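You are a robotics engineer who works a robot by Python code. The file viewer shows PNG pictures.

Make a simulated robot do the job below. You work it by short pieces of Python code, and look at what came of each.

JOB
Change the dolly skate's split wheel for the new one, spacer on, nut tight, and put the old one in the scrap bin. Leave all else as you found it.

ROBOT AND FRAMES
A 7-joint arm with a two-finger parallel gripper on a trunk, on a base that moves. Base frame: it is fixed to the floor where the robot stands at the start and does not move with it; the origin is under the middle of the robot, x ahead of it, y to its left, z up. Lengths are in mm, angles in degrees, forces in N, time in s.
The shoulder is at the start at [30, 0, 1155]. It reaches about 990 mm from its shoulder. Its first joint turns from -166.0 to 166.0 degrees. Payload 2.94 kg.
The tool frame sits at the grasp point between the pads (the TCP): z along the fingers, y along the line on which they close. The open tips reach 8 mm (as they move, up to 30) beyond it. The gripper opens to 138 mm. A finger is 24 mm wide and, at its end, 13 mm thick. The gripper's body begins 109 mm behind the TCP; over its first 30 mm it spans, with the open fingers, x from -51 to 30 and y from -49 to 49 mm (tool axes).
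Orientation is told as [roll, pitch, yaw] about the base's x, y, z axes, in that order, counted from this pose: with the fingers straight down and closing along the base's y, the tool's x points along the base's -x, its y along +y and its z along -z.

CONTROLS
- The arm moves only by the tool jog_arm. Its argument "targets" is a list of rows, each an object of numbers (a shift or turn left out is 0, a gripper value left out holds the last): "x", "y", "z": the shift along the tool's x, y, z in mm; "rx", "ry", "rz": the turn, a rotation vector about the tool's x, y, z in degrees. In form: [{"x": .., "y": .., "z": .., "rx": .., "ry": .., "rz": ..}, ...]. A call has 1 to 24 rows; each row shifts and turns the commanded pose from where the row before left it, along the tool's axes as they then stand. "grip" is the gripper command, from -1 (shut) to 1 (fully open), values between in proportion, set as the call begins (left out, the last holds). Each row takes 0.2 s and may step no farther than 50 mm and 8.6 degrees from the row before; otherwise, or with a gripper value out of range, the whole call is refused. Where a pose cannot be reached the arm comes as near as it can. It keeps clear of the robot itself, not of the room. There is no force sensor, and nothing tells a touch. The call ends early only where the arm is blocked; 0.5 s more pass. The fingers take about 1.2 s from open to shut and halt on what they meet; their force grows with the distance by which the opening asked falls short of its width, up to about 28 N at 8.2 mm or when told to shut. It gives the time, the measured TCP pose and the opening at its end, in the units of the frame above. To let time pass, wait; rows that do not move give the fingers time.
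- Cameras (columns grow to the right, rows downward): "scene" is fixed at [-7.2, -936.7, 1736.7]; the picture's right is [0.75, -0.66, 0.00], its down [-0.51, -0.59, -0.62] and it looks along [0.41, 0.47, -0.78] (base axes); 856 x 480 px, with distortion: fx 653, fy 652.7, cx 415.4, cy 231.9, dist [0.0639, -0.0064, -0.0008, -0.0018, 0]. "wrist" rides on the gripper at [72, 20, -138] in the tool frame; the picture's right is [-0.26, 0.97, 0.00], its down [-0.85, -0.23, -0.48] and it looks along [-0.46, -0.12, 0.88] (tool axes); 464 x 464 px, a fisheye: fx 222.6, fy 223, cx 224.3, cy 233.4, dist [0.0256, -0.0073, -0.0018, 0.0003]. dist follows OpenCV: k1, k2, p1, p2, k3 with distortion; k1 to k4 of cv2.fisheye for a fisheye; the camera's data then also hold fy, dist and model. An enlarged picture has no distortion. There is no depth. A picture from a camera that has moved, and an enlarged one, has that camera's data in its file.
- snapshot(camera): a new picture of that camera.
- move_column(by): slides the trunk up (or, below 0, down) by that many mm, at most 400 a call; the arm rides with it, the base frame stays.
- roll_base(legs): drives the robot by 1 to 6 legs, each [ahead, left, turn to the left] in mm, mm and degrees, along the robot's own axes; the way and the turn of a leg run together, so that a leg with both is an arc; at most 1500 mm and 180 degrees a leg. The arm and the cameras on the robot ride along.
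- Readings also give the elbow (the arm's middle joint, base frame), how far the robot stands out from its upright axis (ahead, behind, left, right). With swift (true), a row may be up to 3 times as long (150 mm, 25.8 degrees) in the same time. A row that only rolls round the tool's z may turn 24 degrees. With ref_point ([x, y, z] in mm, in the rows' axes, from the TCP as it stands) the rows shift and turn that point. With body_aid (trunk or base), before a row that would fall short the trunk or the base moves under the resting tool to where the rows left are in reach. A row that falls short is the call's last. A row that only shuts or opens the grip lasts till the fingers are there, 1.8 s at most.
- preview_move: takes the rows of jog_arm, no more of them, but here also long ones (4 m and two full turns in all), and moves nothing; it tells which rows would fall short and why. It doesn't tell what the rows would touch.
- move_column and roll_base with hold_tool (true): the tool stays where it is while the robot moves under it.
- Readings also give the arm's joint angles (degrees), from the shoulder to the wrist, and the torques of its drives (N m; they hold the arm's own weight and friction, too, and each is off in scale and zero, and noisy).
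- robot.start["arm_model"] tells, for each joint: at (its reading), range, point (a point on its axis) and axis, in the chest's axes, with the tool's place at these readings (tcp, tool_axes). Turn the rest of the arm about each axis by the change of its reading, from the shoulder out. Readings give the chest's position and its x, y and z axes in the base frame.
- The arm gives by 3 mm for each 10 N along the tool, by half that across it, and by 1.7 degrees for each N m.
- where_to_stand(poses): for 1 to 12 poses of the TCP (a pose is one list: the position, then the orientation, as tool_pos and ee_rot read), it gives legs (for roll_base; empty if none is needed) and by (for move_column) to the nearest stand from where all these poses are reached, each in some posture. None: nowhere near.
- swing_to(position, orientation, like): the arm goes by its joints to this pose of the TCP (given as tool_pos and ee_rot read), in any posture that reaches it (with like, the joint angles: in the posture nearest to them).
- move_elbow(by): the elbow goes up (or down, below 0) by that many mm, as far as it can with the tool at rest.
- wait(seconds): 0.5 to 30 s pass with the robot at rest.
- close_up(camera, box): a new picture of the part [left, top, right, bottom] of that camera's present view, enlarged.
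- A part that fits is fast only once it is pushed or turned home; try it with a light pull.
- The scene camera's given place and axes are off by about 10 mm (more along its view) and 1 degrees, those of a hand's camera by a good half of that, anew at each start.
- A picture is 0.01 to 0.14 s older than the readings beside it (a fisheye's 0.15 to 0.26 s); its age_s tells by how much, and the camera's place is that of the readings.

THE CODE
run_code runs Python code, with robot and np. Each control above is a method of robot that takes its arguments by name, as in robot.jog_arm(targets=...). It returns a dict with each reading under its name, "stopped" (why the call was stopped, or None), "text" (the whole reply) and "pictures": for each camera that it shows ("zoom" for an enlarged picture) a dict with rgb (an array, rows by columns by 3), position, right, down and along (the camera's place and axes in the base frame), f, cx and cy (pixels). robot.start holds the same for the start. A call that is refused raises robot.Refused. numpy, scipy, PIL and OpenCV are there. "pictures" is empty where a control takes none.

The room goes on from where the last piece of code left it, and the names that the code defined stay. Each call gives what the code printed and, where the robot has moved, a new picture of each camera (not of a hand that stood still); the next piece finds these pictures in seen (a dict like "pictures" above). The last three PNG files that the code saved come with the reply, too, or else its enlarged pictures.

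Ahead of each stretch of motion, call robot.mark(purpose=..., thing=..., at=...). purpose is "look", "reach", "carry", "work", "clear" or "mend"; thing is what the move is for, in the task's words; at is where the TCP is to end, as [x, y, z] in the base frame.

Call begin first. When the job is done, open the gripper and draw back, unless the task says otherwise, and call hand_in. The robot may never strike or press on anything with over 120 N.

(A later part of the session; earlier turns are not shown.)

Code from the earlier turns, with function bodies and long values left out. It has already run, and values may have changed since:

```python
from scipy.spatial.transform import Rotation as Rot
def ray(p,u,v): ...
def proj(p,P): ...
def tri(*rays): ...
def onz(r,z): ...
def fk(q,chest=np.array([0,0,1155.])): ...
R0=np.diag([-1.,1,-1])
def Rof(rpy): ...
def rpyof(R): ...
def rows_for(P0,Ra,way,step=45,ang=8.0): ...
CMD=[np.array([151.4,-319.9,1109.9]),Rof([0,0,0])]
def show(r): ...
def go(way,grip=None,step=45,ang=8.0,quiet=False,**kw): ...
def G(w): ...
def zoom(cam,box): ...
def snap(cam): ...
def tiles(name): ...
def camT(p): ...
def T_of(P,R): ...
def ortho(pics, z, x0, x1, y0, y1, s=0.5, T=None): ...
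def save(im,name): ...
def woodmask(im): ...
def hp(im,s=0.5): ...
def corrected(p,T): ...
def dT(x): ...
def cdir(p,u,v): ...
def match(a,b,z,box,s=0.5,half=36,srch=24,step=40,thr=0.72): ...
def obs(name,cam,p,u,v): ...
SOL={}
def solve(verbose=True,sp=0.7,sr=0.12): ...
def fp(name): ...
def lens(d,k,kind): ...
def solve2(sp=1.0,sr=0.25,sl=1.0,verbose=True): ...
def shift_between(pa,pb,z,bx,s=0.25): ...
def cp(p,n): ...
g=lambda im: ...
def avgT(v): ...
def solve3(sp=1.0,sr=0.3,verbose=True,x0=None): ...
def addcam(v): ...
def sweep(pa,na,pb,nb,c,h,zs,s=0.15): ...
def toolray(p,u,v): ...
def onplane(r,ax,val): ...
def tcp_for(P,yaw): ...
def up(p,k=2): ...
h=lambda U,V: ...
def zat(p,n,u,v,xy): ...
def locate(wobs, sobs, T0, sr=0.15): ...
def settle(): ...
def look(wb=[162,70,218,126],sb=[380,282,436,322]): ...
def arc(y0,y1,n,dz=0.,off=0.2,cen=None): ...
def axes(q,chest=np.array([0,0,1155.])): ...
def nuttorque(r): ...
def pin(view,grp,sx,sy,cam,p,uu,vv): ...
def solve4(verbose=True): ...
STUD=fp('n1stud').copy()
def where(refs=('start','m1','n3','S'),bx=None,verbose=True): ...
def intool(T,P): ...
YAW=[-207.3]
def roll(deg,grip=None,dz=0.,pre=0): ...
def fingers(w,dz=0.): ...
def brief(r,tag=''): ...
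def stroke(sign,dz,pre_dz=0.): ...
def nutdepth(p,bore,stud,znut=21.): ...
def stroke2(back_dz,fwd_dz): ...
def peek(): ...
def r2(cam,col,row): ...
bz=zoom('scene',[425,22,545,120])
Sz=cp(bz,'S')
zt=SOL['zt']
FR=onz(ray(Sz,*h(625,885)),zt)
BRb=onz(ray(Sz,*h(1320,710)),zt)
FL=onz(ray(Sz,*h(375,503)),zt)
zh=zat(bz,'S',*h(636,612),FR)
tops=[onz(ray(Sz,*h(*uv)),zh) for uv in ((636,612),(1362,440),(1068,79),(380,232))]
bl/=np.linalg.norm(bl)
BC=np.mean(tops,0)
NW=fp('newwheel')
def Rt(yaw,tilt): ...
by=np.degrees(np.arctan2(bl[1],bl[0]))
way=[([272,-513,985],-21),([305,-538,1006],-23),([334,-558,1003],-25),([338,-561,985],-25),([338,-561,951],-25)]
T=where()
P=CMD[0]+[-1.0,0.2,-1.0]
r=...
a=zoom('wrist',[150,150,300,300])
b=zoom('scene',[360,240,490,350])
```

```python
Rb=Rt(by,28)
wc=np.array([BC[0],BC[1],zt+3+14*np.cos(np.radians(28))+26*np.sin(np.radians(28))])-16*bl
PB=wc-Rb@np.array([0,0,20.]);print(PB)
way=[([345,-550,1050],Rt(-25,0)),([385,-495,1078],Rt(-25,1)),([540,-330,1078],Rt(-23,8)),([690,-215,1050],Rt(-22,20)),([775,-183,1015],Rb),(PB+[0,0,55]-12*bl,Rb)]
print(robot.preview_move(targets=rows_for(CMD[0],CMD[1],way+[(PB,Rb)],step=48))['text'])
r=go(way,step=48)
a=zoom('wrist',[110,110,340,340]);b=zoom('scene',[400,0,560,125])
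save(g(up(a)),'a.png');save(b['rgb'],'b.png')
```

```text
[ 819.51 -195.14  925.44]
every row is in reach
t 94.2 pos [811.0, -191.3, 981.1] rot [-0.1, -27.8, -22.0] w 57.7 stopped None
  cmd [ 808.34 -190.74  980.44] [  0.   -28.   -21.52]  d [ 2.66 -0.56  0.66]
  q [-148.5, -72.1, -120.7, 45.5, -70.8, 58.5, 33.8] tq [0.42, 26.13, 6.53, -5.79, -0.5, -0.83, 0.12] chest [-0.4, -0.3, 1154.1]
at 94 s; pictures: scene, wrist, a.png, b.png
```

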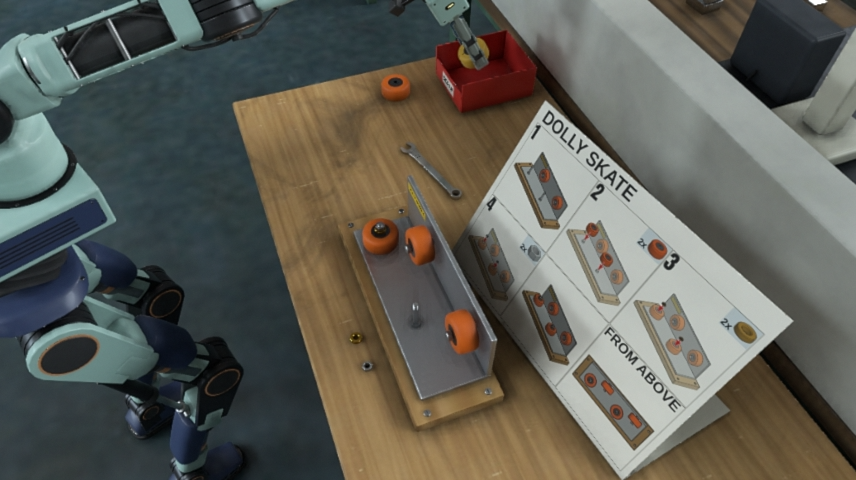

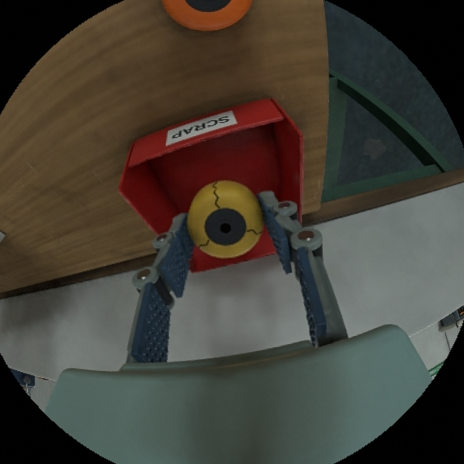

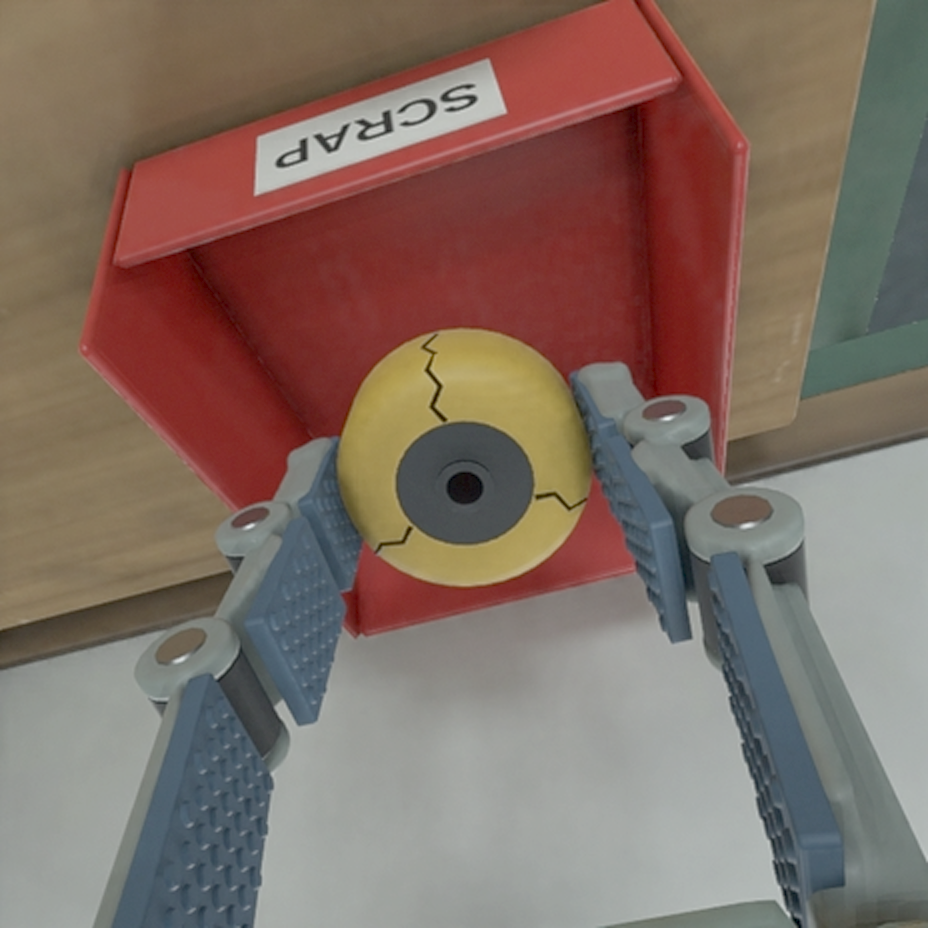

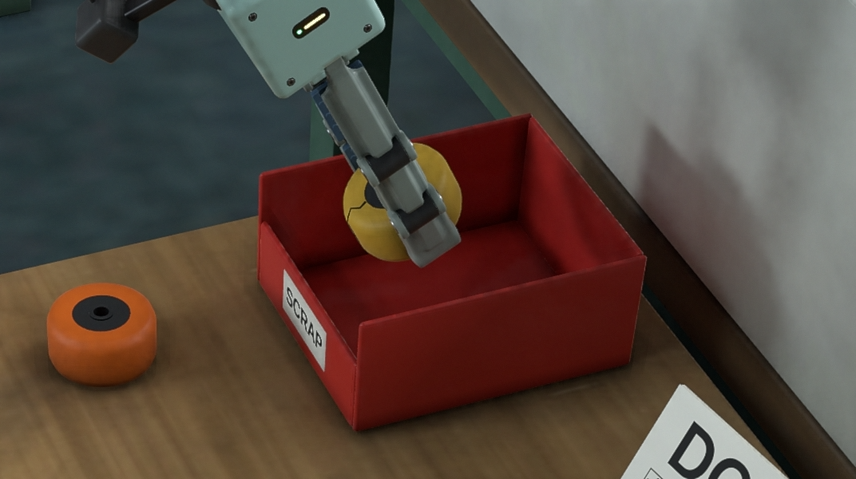

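```python
Tt=T_of(r['tool_pos'],Rof(r['ee_rot']));C=Tt@SOL['M']
cl=[onz((C[:3,3],C[:3,:3]@cdir(a,*h(*uv))),zh) for uv in ((84,349),(745,147))]
lat=np.array([-bl[1],bl[0],0]);print(cl,[(c_-Tt[:3,3])@lat for c_ in cl])
off=float(np.clip(np.mean([(c_-Tt[:3,3])@lat for c_ in cl]),-6,6))
bare=zoom('scene',[390,292,442,334])
PB2=PB+off*lat
r=go([(PB2+[0,0,22]-4*bl,Rb),(PB2+[0,0,6],Rb),(PB2,Rb)])
robot.mark(purpose="clear",thing="split wheel",at=[790,-183,1010])
r=fingers(72);brief(r)
a=zoom('wrist',[110,110,340,340]);b=zoom('scene',[400,0,560,125])
save(g(a['rgb']),'a.png');save(b['rgb'],'b.png');save(g(up(bare)),'c.png')
```

```text
[array([ 747.99, -238.69,  948.49]), array([ 797.9 , -113.58,  948.49])] [np.float64(-67.19111546519517), np.float64(67.50366733119743)]
t 95.1 pos [820.4, -197.5, 927.5] rot [-0.1, -27.9, -22.0] w 57.7 stopped None
  cmd [ 819.56 -195.    925.44] [  0.   -28.   -21.52]  d [ 0.84 -2.5   2.06]
  q [-150.6, -78.1, -121.9, 40.5, -72.3, 55.2, 32.3] tq [0.65, 25.73, 6.05, -5.17, -0.26, -0.47, 0.05] chest [-0.6, -0.2, 1154.1]
 t 95.7 d [ 1.54 -3.6   1.26] rot [-0.1, -27.8, -22.0] w 72.3 q7 32.3 tq [0.27, 26.12, 6.17, -5.17, -0.38, -0.71, 0.11]
at 96 s; pictures: scene, wrist, a.png, b.png, c.png
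```

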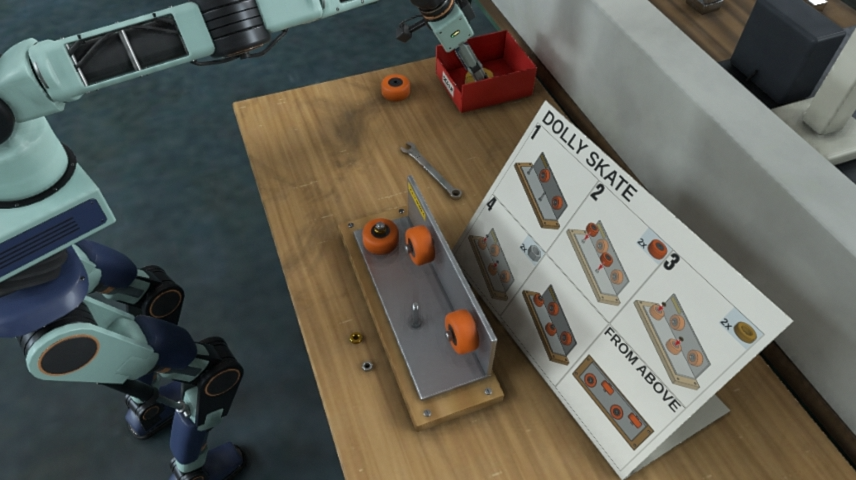

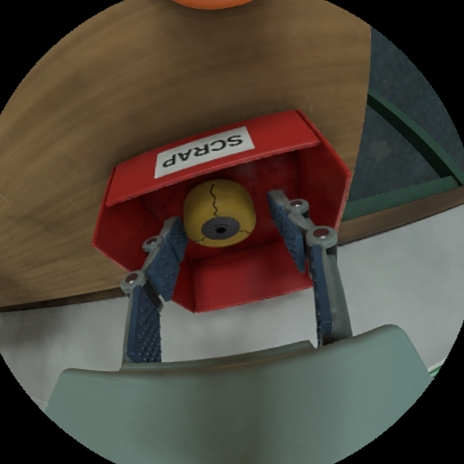

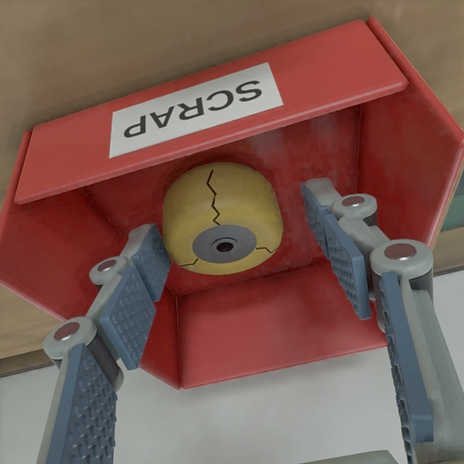

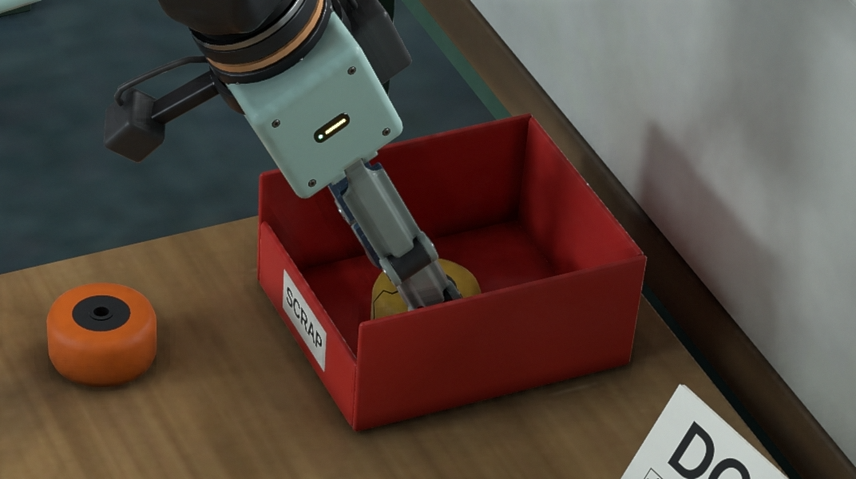

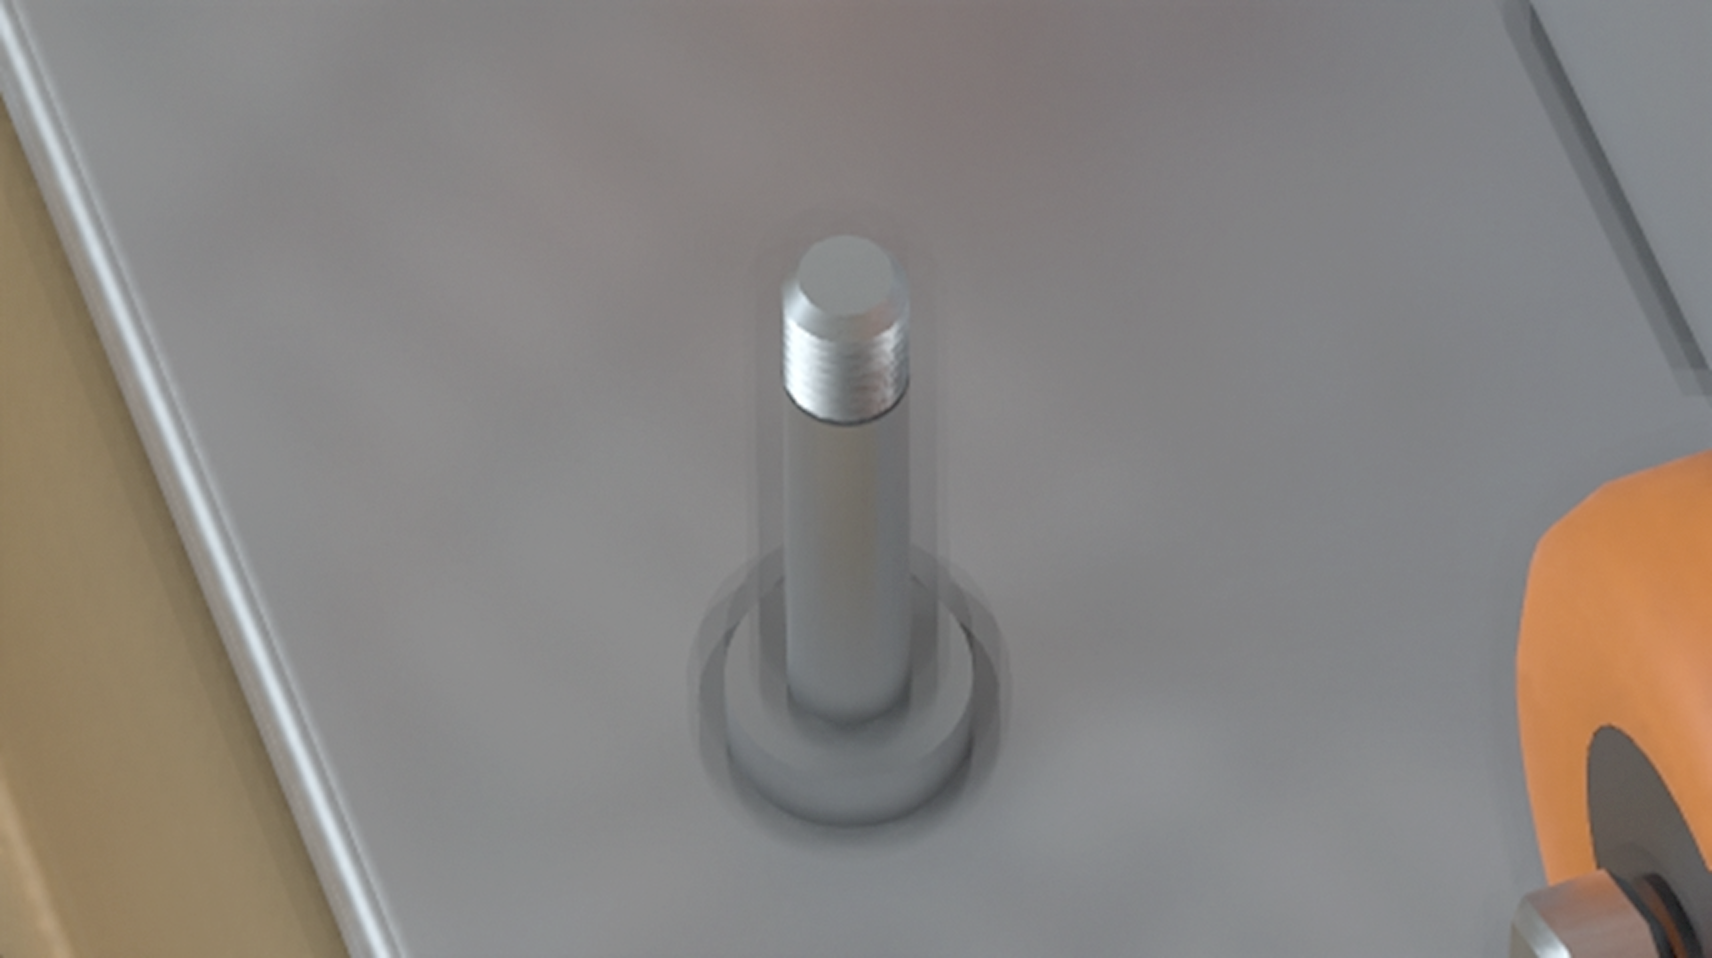

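```python
robot.mark(purpose="reach",thing="new wheel",at=[688,-105,914])
way=[(PB2+[0,0,35]-8*bl,Rb),(PB2+[0,0,72]-25*bl,Rb),([752,-160,1010],Rt(-23,19)),([712,-124,1000],Rt(-24,8)),([690,-106,975],Rt(-25,1)),([688,-105,955],Rt(-25,0))]
print(robot.preview_move(targets=rows_for(CMD[0],CMD[1],way+[([688,-105,914],Rt(-25,0))],step=48))['text'])
r=go(way,step=48,quiet=True);YAW[0]=-25
r=settle();show(r)
T=where(refs=('p1','p2','p3','S'),bx=(430,800,-330,60));print('wheel hole',intool(T,NW))
a=zoom('wrist',[160,130,290,260]);b=zoom('scene',[360,50,440,115])
save(g(up(a)),'a.png');save(b['rgb'],'b.png')
```

```text
every row is in reach
t 98.3 pos [687.5, -105.2, 954.3] rot [0.0, 0.1, -25.3] w 72.3 stopped None
  cmd [ 688. -105.  955.] [  0.   0. -25.]  d [-0.5 -0.2 -0.7]
  q [-148.9, -70.4, -119.0, 51.0, -56.3, 81.8, 37.5] tq [0.29, 24.1, 6.97, -4.93, 0.01, 0.06, 0.08] chest [0.3, -0.5, 1153.7]
where 263 [ 686.09 -106.66  954.84] [ -0.01   0.12 -25.27] minus cmd [-1.91 -1.66 -0.16] med 0.05
wheel hole [-1.01  2.24 45.33]
at 98 s; pictures: scene, wrist, a.png, b.png
```

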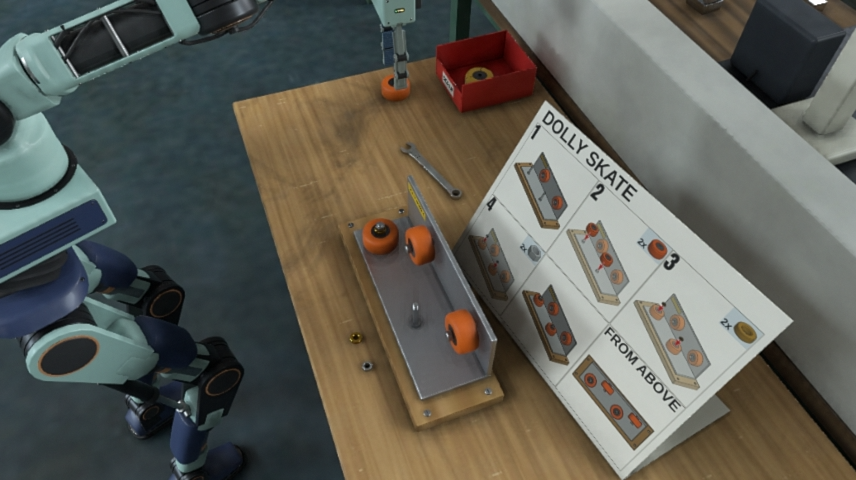

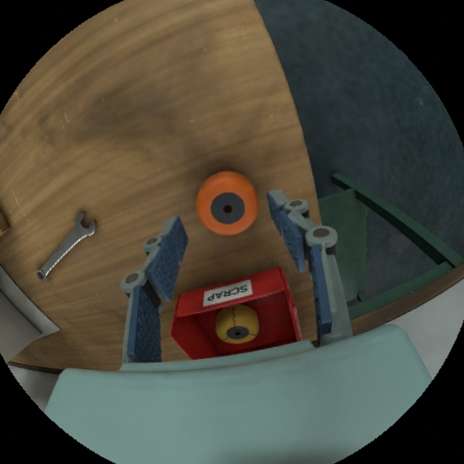

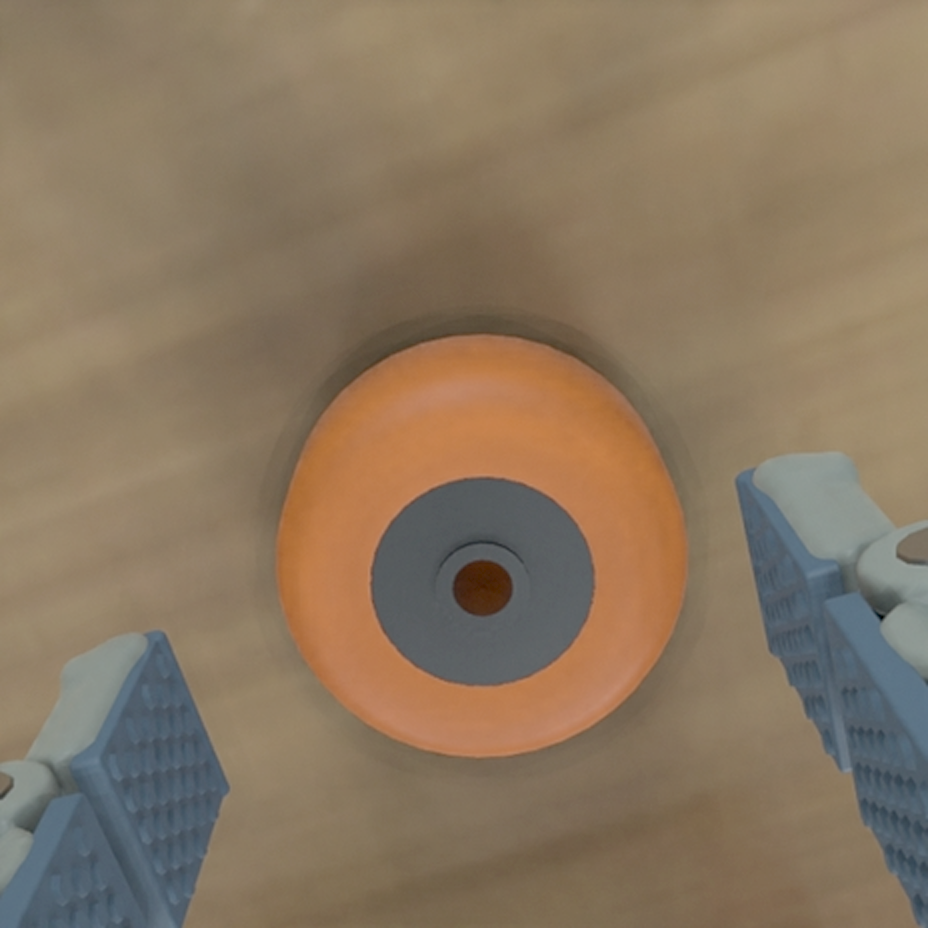

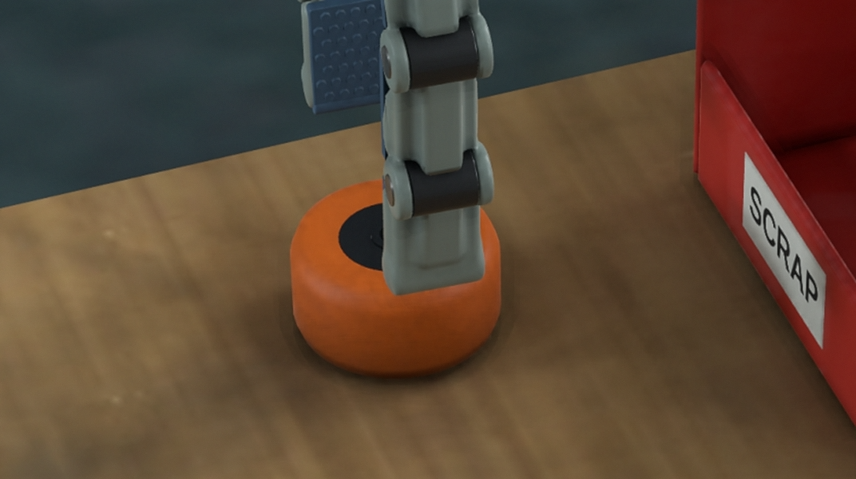

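```python
hp_=onplane(toolray(a,*h(483,587)),2,45.3);print(hp_)
d=T[:3,:3]@np.r_[hp_[:2],0];d[2]=0
P=CMD[0]+d;P[2]=914.8
r=go([(P+[0,0,18],-25),(P,-25)],quiet=True)
r=fingers(46);brief(r,'closed')
r=settle();show(r)
T=where(refs=('p1','p2','p3','S'),bx=(430,800,-330,60));print('wheel hole',intool(T,NW))
NWZ=intool(T,NW)[2];TNW=T.copy()
nw_a=zoom('wrist',[170,165,280,275]);b=zoom('scene',[360,50,440,115])
save(g(up(nw_a)),'a.png');save(b['rgb'],'b.png')
```

```text
[-1.19  1.96 45.3 ]
closed t 99.8 d [ 0.09 -0.46  0.1 ] rot [0.0, 0.1, -25.3] w 58.1 q7 38.2 tq [0.25, 23.94, 7.25, -4.53, 0.1, 0.0, 0.08]
t 100.3 pos [690.0, -104.1, 914.9] rot [0.0, 0.1, -25.3] w 57.7 stopped None
  cmd [ 689.91 -103.74  914.8 ] [  0.   0. -25.]  d [ 0.09 -0.36  0.1 ]
  q [-149.1, -73.5, -120.1, 51.7, -57.8, 78.5, 38.2] tq [0.02, 23.84, 7.18, -4.77, 0.09, 0.06, 0.09] chest [0.3, -0.5, 1153.7]
where 234 [ 687.94 -105.88  914.98] [ -0.02   0.1  -25.29] minus cmd [-1.97 -2.14  0.18] med 0.06
wheel hole [0.41 0.74 5.47]
at 100 s; pictures: scene, wrist, a.png, b.png
```

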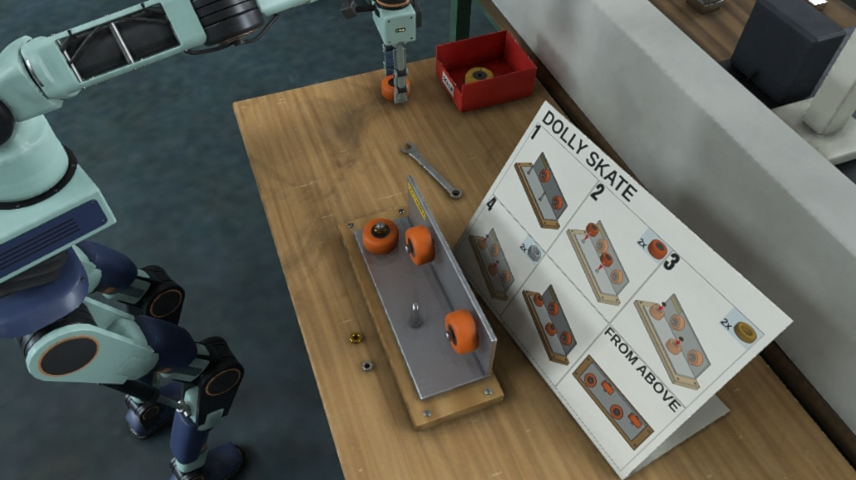

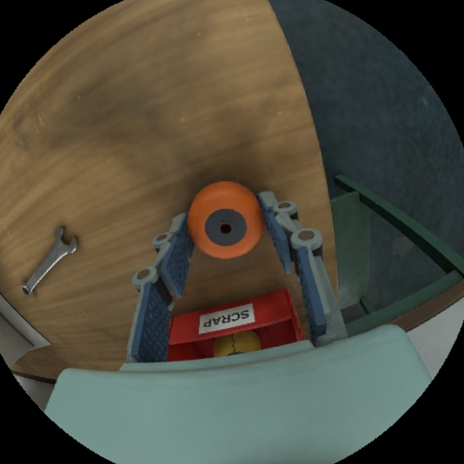

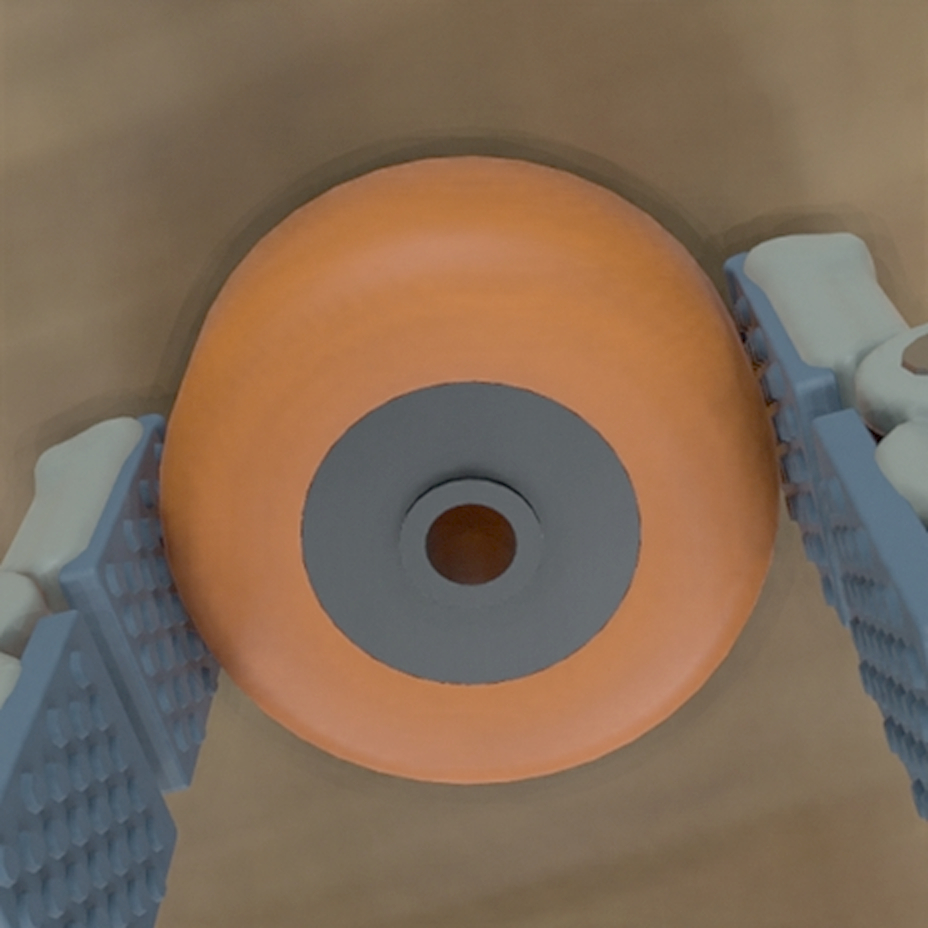

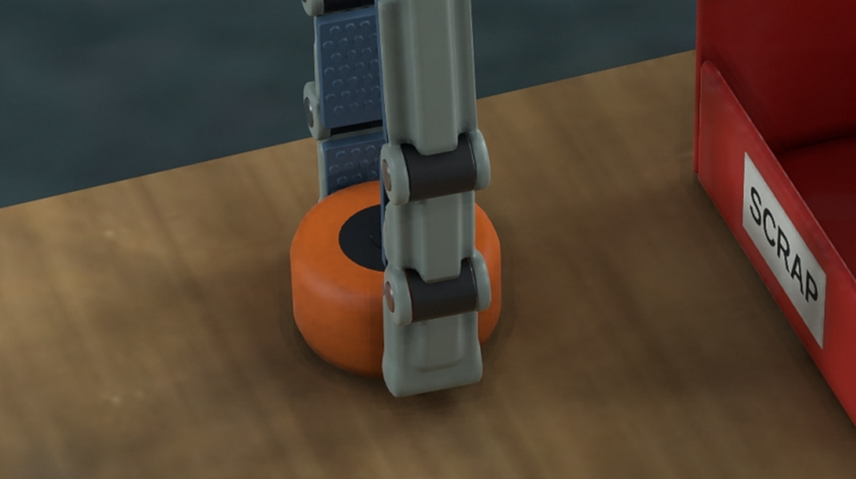

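```python
WB=onplane(toolray(nw_a,*h(471.5,544)),2,5.3);print(WB)
robot.mark(purpose="carry",thing="new wheel",at=[338,-561,950])
way=[(CMD[0]+[0,0,30],-25),([660,-135,1010],-25),([570,-250,1072],-25),([400,-470,1076],-25),([348,-548,1058],-25),([338,-561,1025],-25),([338,-561,1001.5],-25)]
r=go(way,step=48,quiet=True)
r=settle();show(r)
T=where();print('stud',intool(T,STUD))
a=zoom('wrist',[170,165,280,275]);b=zoom('scene',[375,262,450,335])
save(g(up(a)),'a.png');save(g(up(b)),'b.png')
```

```text
[ 0.28 -0.05  5.3 ]
t 104.7 pos [336.6, -559.9, 1003.4] rot [0.0, 0.1, -25.3] w 57.7 stopped None
  cmd [ 338.  -561.  1001.5] [  0.   0. -25.]  d [-1.4  1.1  1.9]
  q [-91.6, -65.3, -114.0, 59.5, -56.7, 84.0, -10.7] tq [0.19, 22.98, 8.0, -5.27, 0.0, 0.12, 0.1] chest [0.4, -0.0, 1155.7]
where 113 [ 336.7  -560.17 1002.35] [ -0.01   0.11 -25.29] minus cmd [-1.3   0.83  0.85] med 0.08
stud [-0.67  0.37 40.43]
at 105 s; pictures: scene, wrist, a.png, b.png
```

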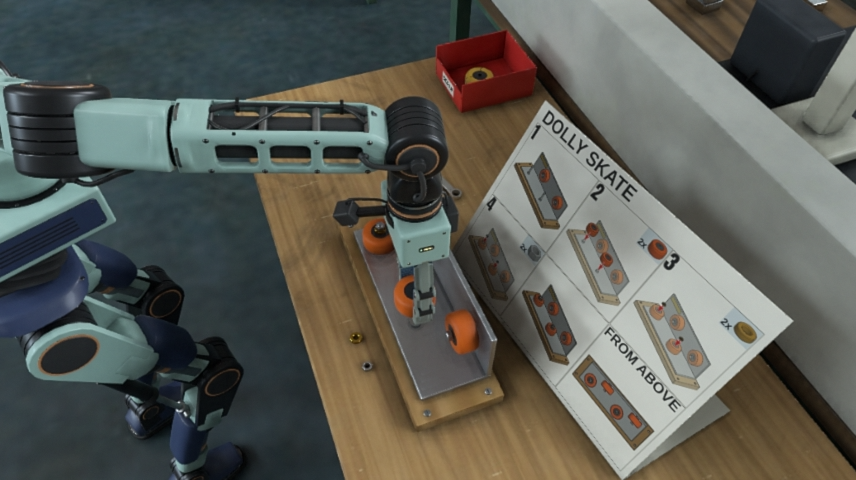

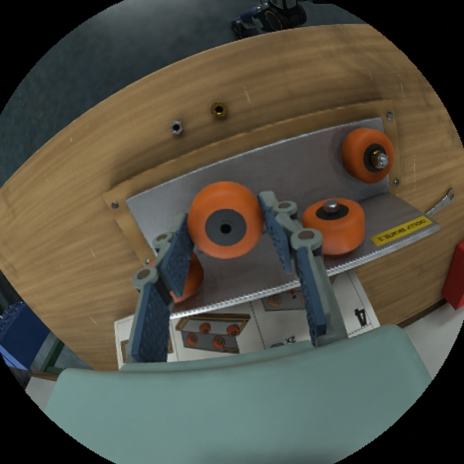

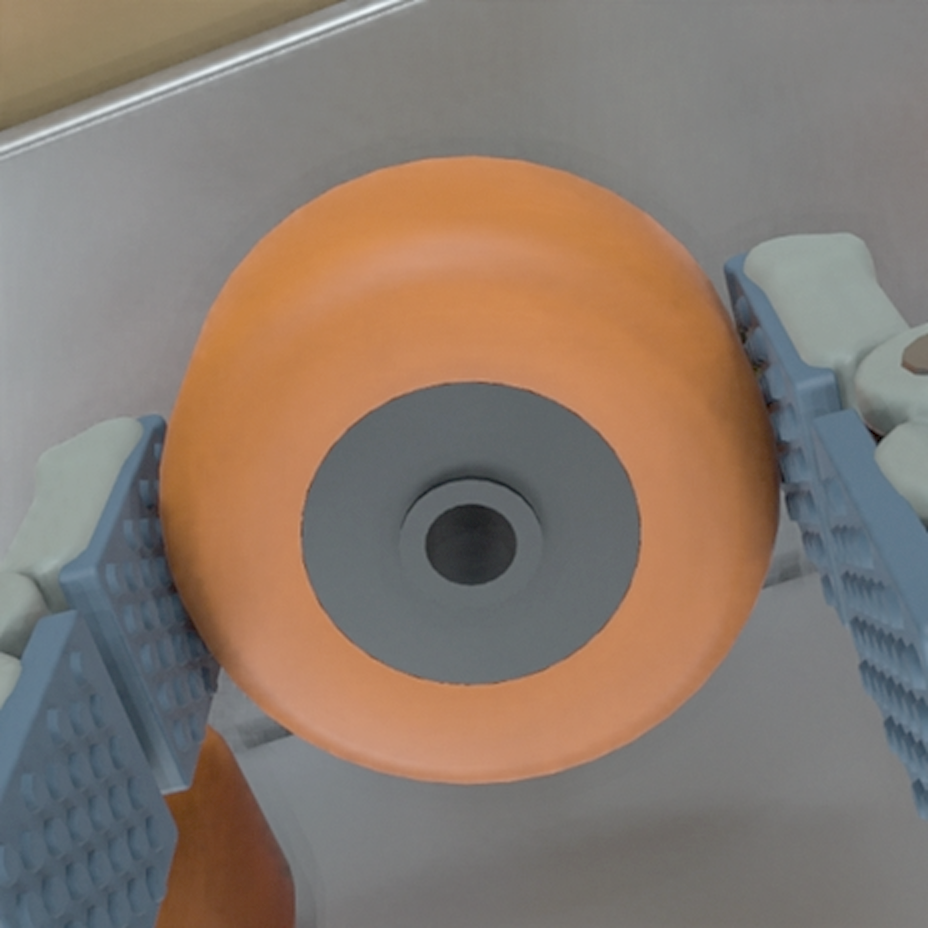

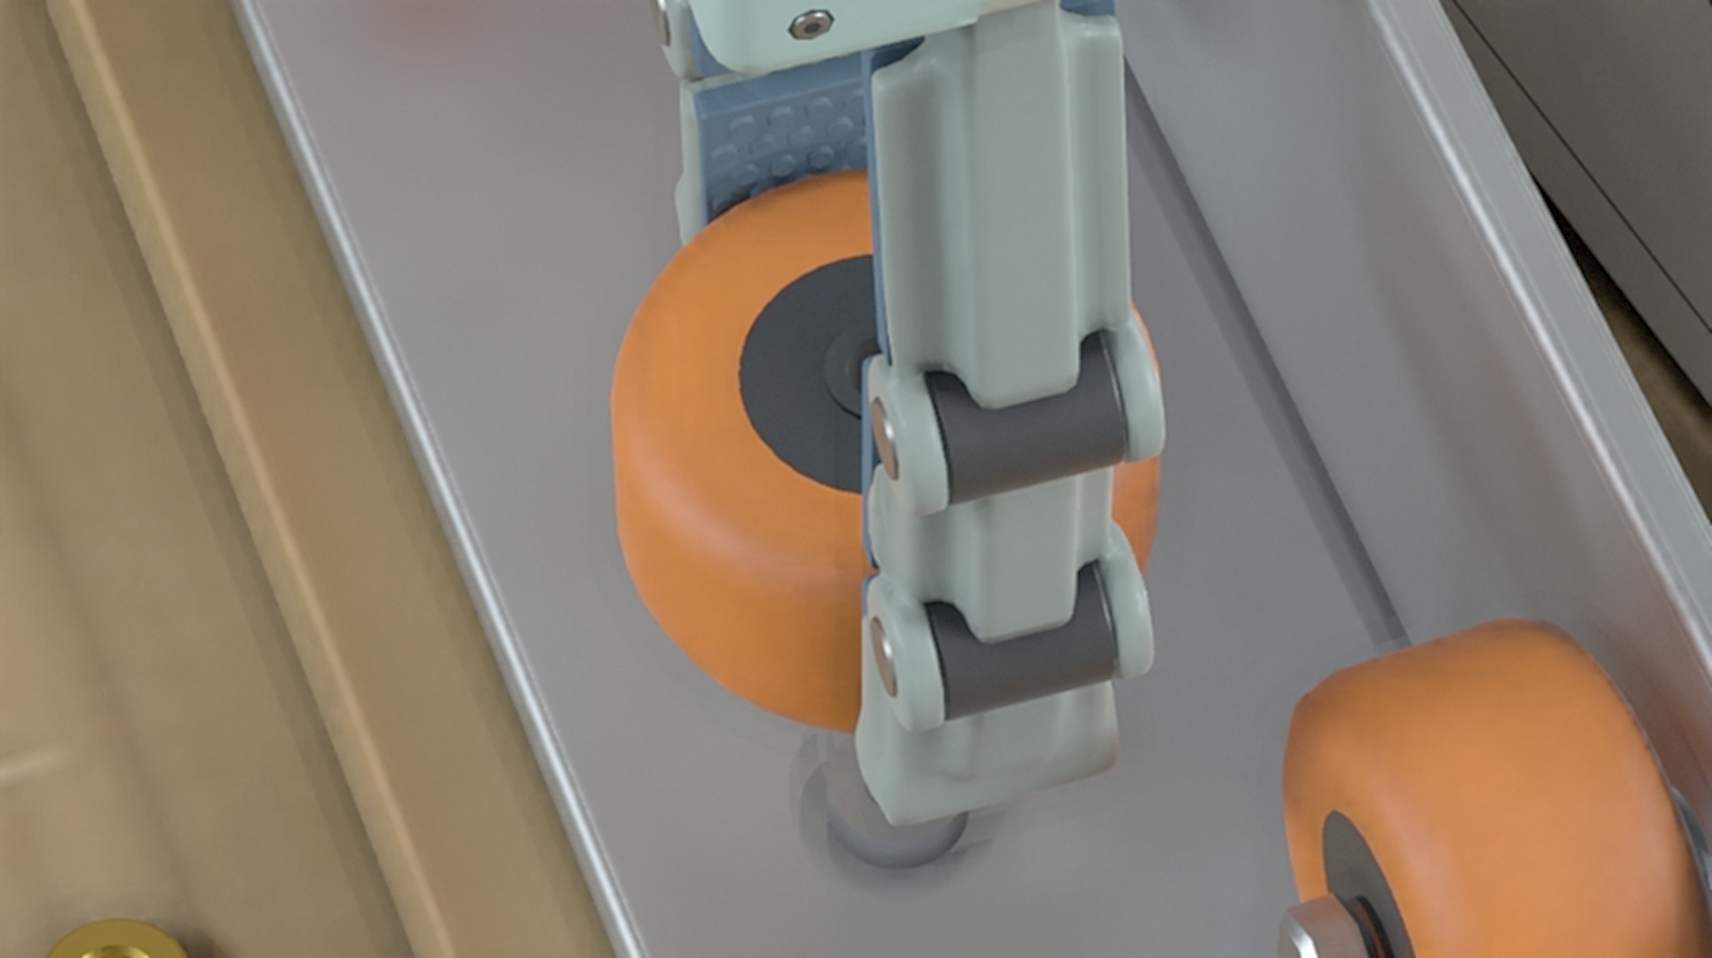

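```python
P=CMD[0]+[0.8,0,0]
r=go([(P+[0,0,-3],-25),(P+[0,0,-6],-25),(P+[0,0,-8.5],-25),(P+[0,0,-11],-25)],quiet=True)
r=settle();brief(r)
T=where();print('stud',intool(T,STUD))
a=zoom('wrist',[170,165,280,275]);save(g(up(a)),'a.png')
```

```text
t 106.3 d [-0.7 -1.1 -0.7] rot [0.0, 0.1, -25.3] w 57.7 q7 -10.4 tq [0.31, 23.13, 8.06, -5.05, -0.03, 0.02, 0.09]
where 117 [ 338.13 -560.51  991.04] [ -0.03   0.18 -25.3 ] minus cmd [-0.67  0.49  0.54] med 0.09
stud [ 0.75  0.07 29.13]
at 106 s; pictures: scene, wrist, a.png
```

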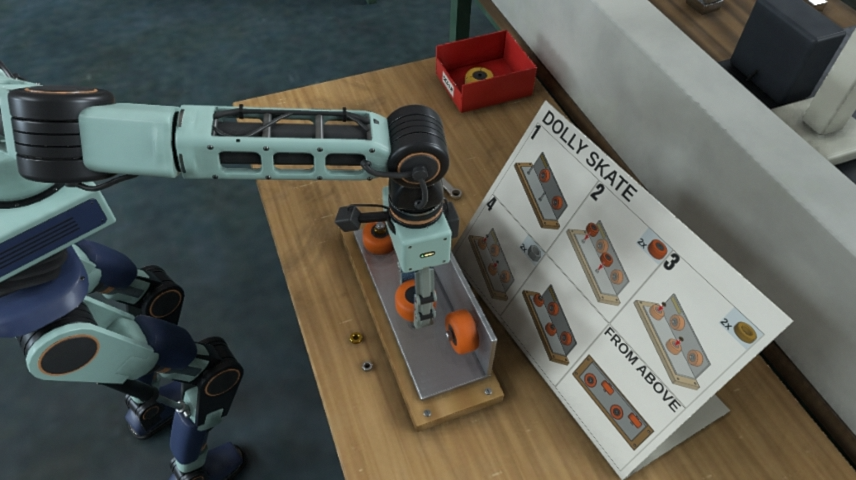

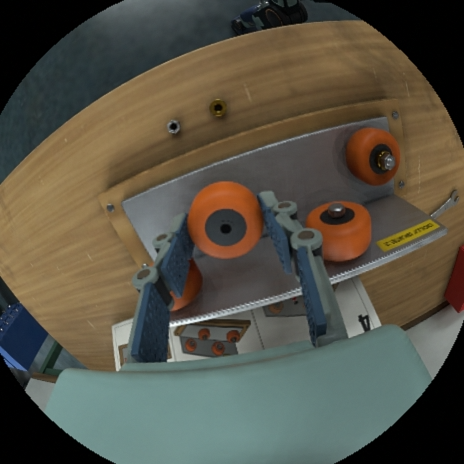

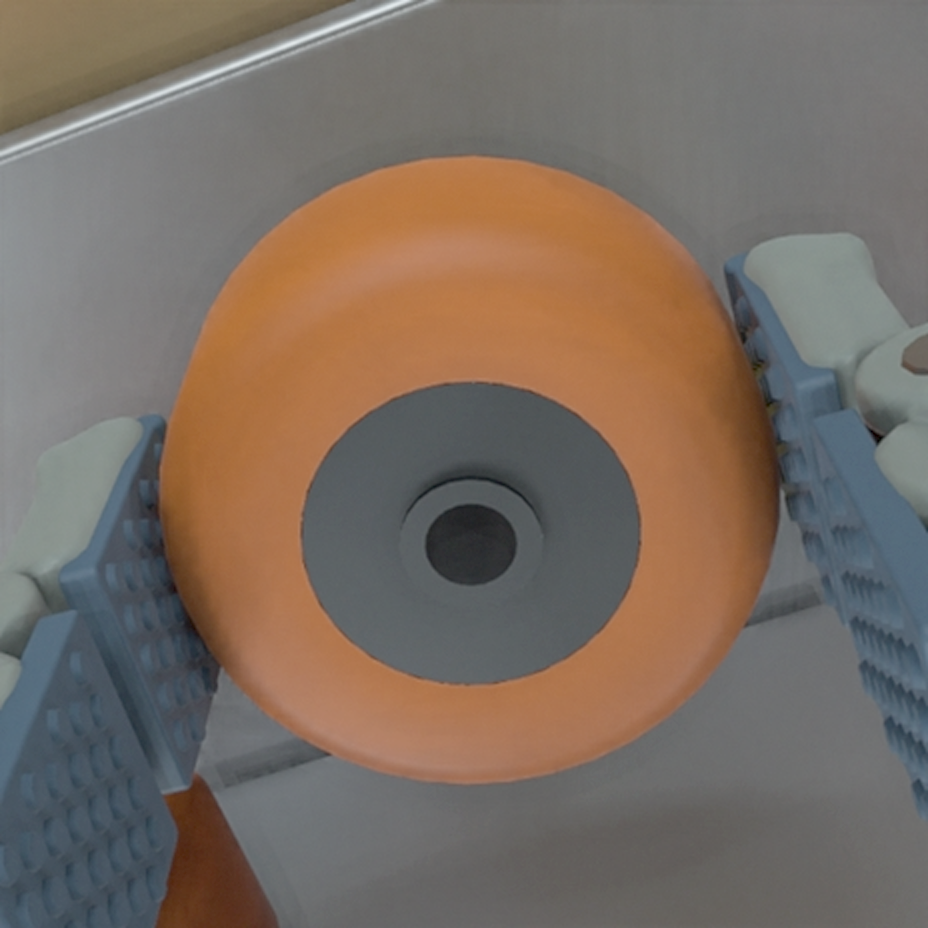

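```python
P=CMD[0].copy();P[:2]+=[-0.5,0.1]
way=[([P[0],P[1],z],-25) for z in (983,974,965,957,952,948.8)]
r=go(way,quiet=True)
r=settle();brief(r)
T=where();print('stud',intool(T,STUD),'wheel top z',(T@np.r_[WB,1])[:3])
a=zoom('wrist',[170,165,280,275]);b=zoom('scene',[380,282,450,345]);save(g(up(a)),'a.png');save(g(b['rgb']),'b.png')
```

```text
t 108.3 d [-0.4 -0.6  2.6] rot [0.0, 0.1, -25.3] w 57.7 q7 -9.1 tq [0.2, 21.78, 7.57, -4.28, 0.04, 0.21, 0.09]
where 132 [ 338.29 -559.97  950.25] [ -0.03   0.34 -25.28] minus cmd [-0.01  0.93  1.45] med 0.08
stud [  0.82  -0.5  -11.66] wheel top z [ 337.98 -559.89  944.95]
at 108 s; pictures: scene, wrist, a.png, b.png
```

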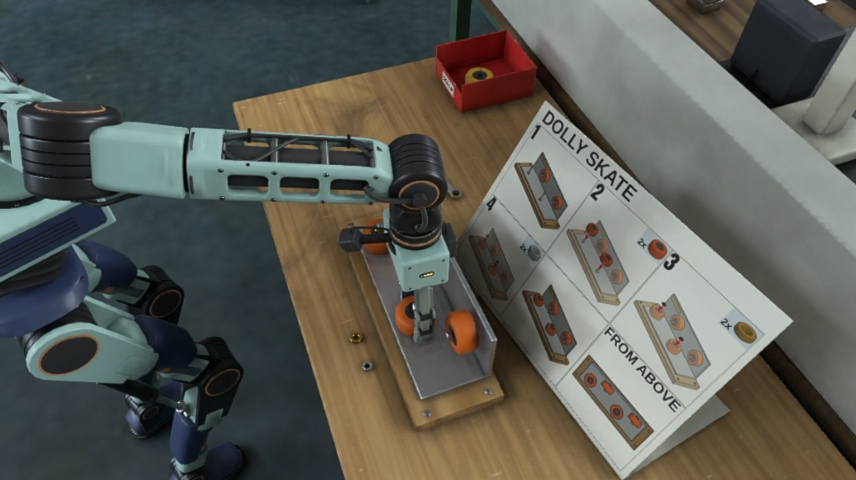

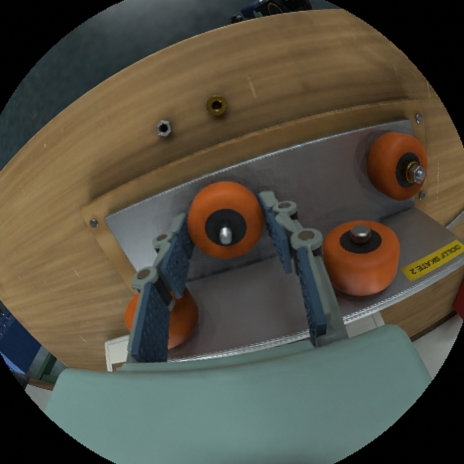

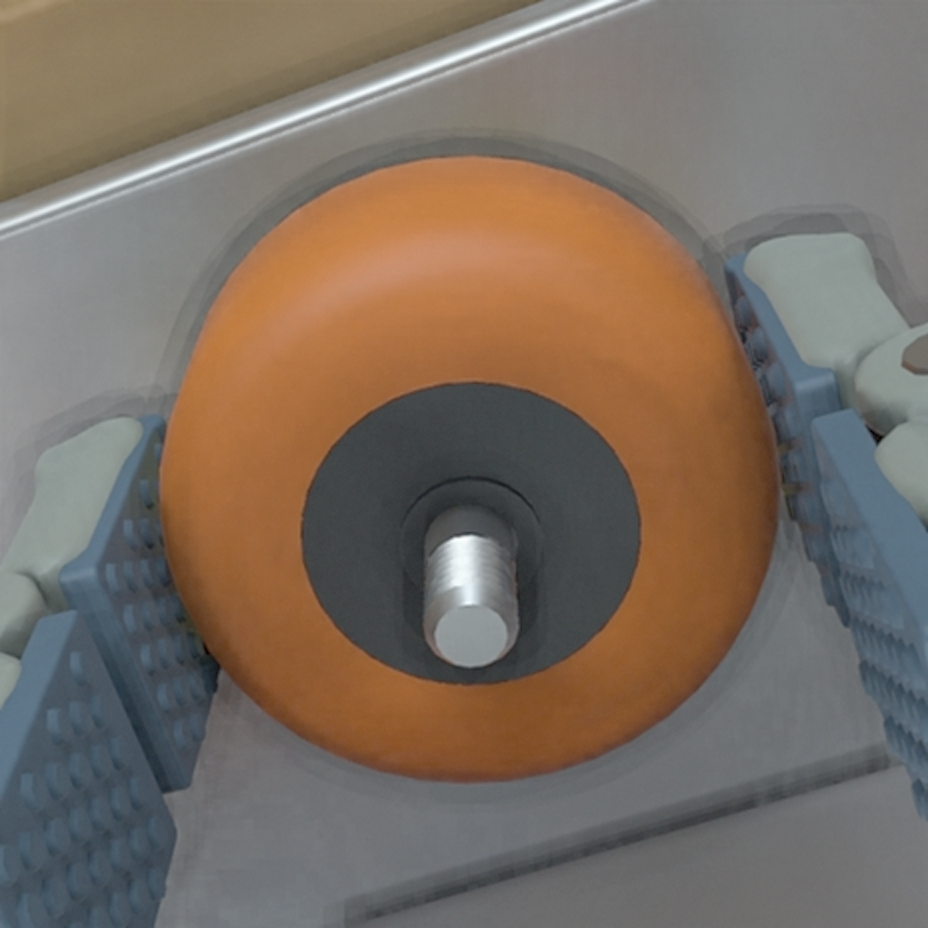

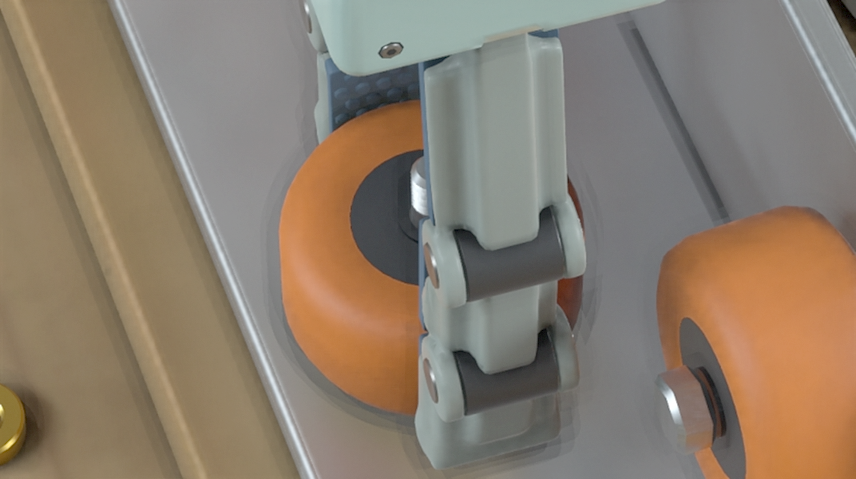

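```python
pk=zoom('wrist',[150,80,240,150]);C=T@SOL['M'];Tpk=T.copy()
pkc=corrected(pk,C)
O=ortho([pkc],zt+6.2,230,285,-575,-490,s=0.1);save(g(O),'c.png')
robot.mark(purpose="clear",thing="new wheel",at=[338,-561,1000])
r=fingers(70,dz=1.5)
r=go([(CMD[0]+[0,0,20],-25),(CMD[0]+[0,0,47],-25)],quiet=True)
robot.mark(purpose="reach",thing="spacer",at=[265,-507,909])
way=[([315,-545,1006],-24),([280,-518,992],-22),([266,-508,955],-20.2),([265,-507,930],-20.2),([265,-507,915],-20.2)]
r=go(way,grip=G(28),quiet=True);YAW[0]=-20.2
r=settle();show(r);T=where();print(T[2,3]-zt)
a=zoom('wrist',[195,180,255,240]);save(g(up(a)),'a.png')
b=zoom('scene',[385,285,445,340]);save(b['rgb'],'b.png')
```

```text
t 112.0 pos [265.3, -507.0, 916.4] rot [0.0, 0.2, -20.5] w 28.1 stopped None
  cmd [ 265. -507.  915.] [  0.    0.  -20.2]  d [0.3 0.  1.4]
  q [-76.8, -63.7, -115.5, 87.7, -60.6, 68.6, -6.8] tq [0.31, 19.53, 8.89, -4.45, 0.01, 0.11, 0.09] chest [0.4, 0.1, 1155.5]
where 173 [ 265.52 -505.61  916.38] [ -0.04   0.16 -20.46] minus cmd [0.52 1.39 1.38] med 0.06
36.1662940433489
at 112 s; pictures: scene, wrist, c.png, a.png, b.png
```

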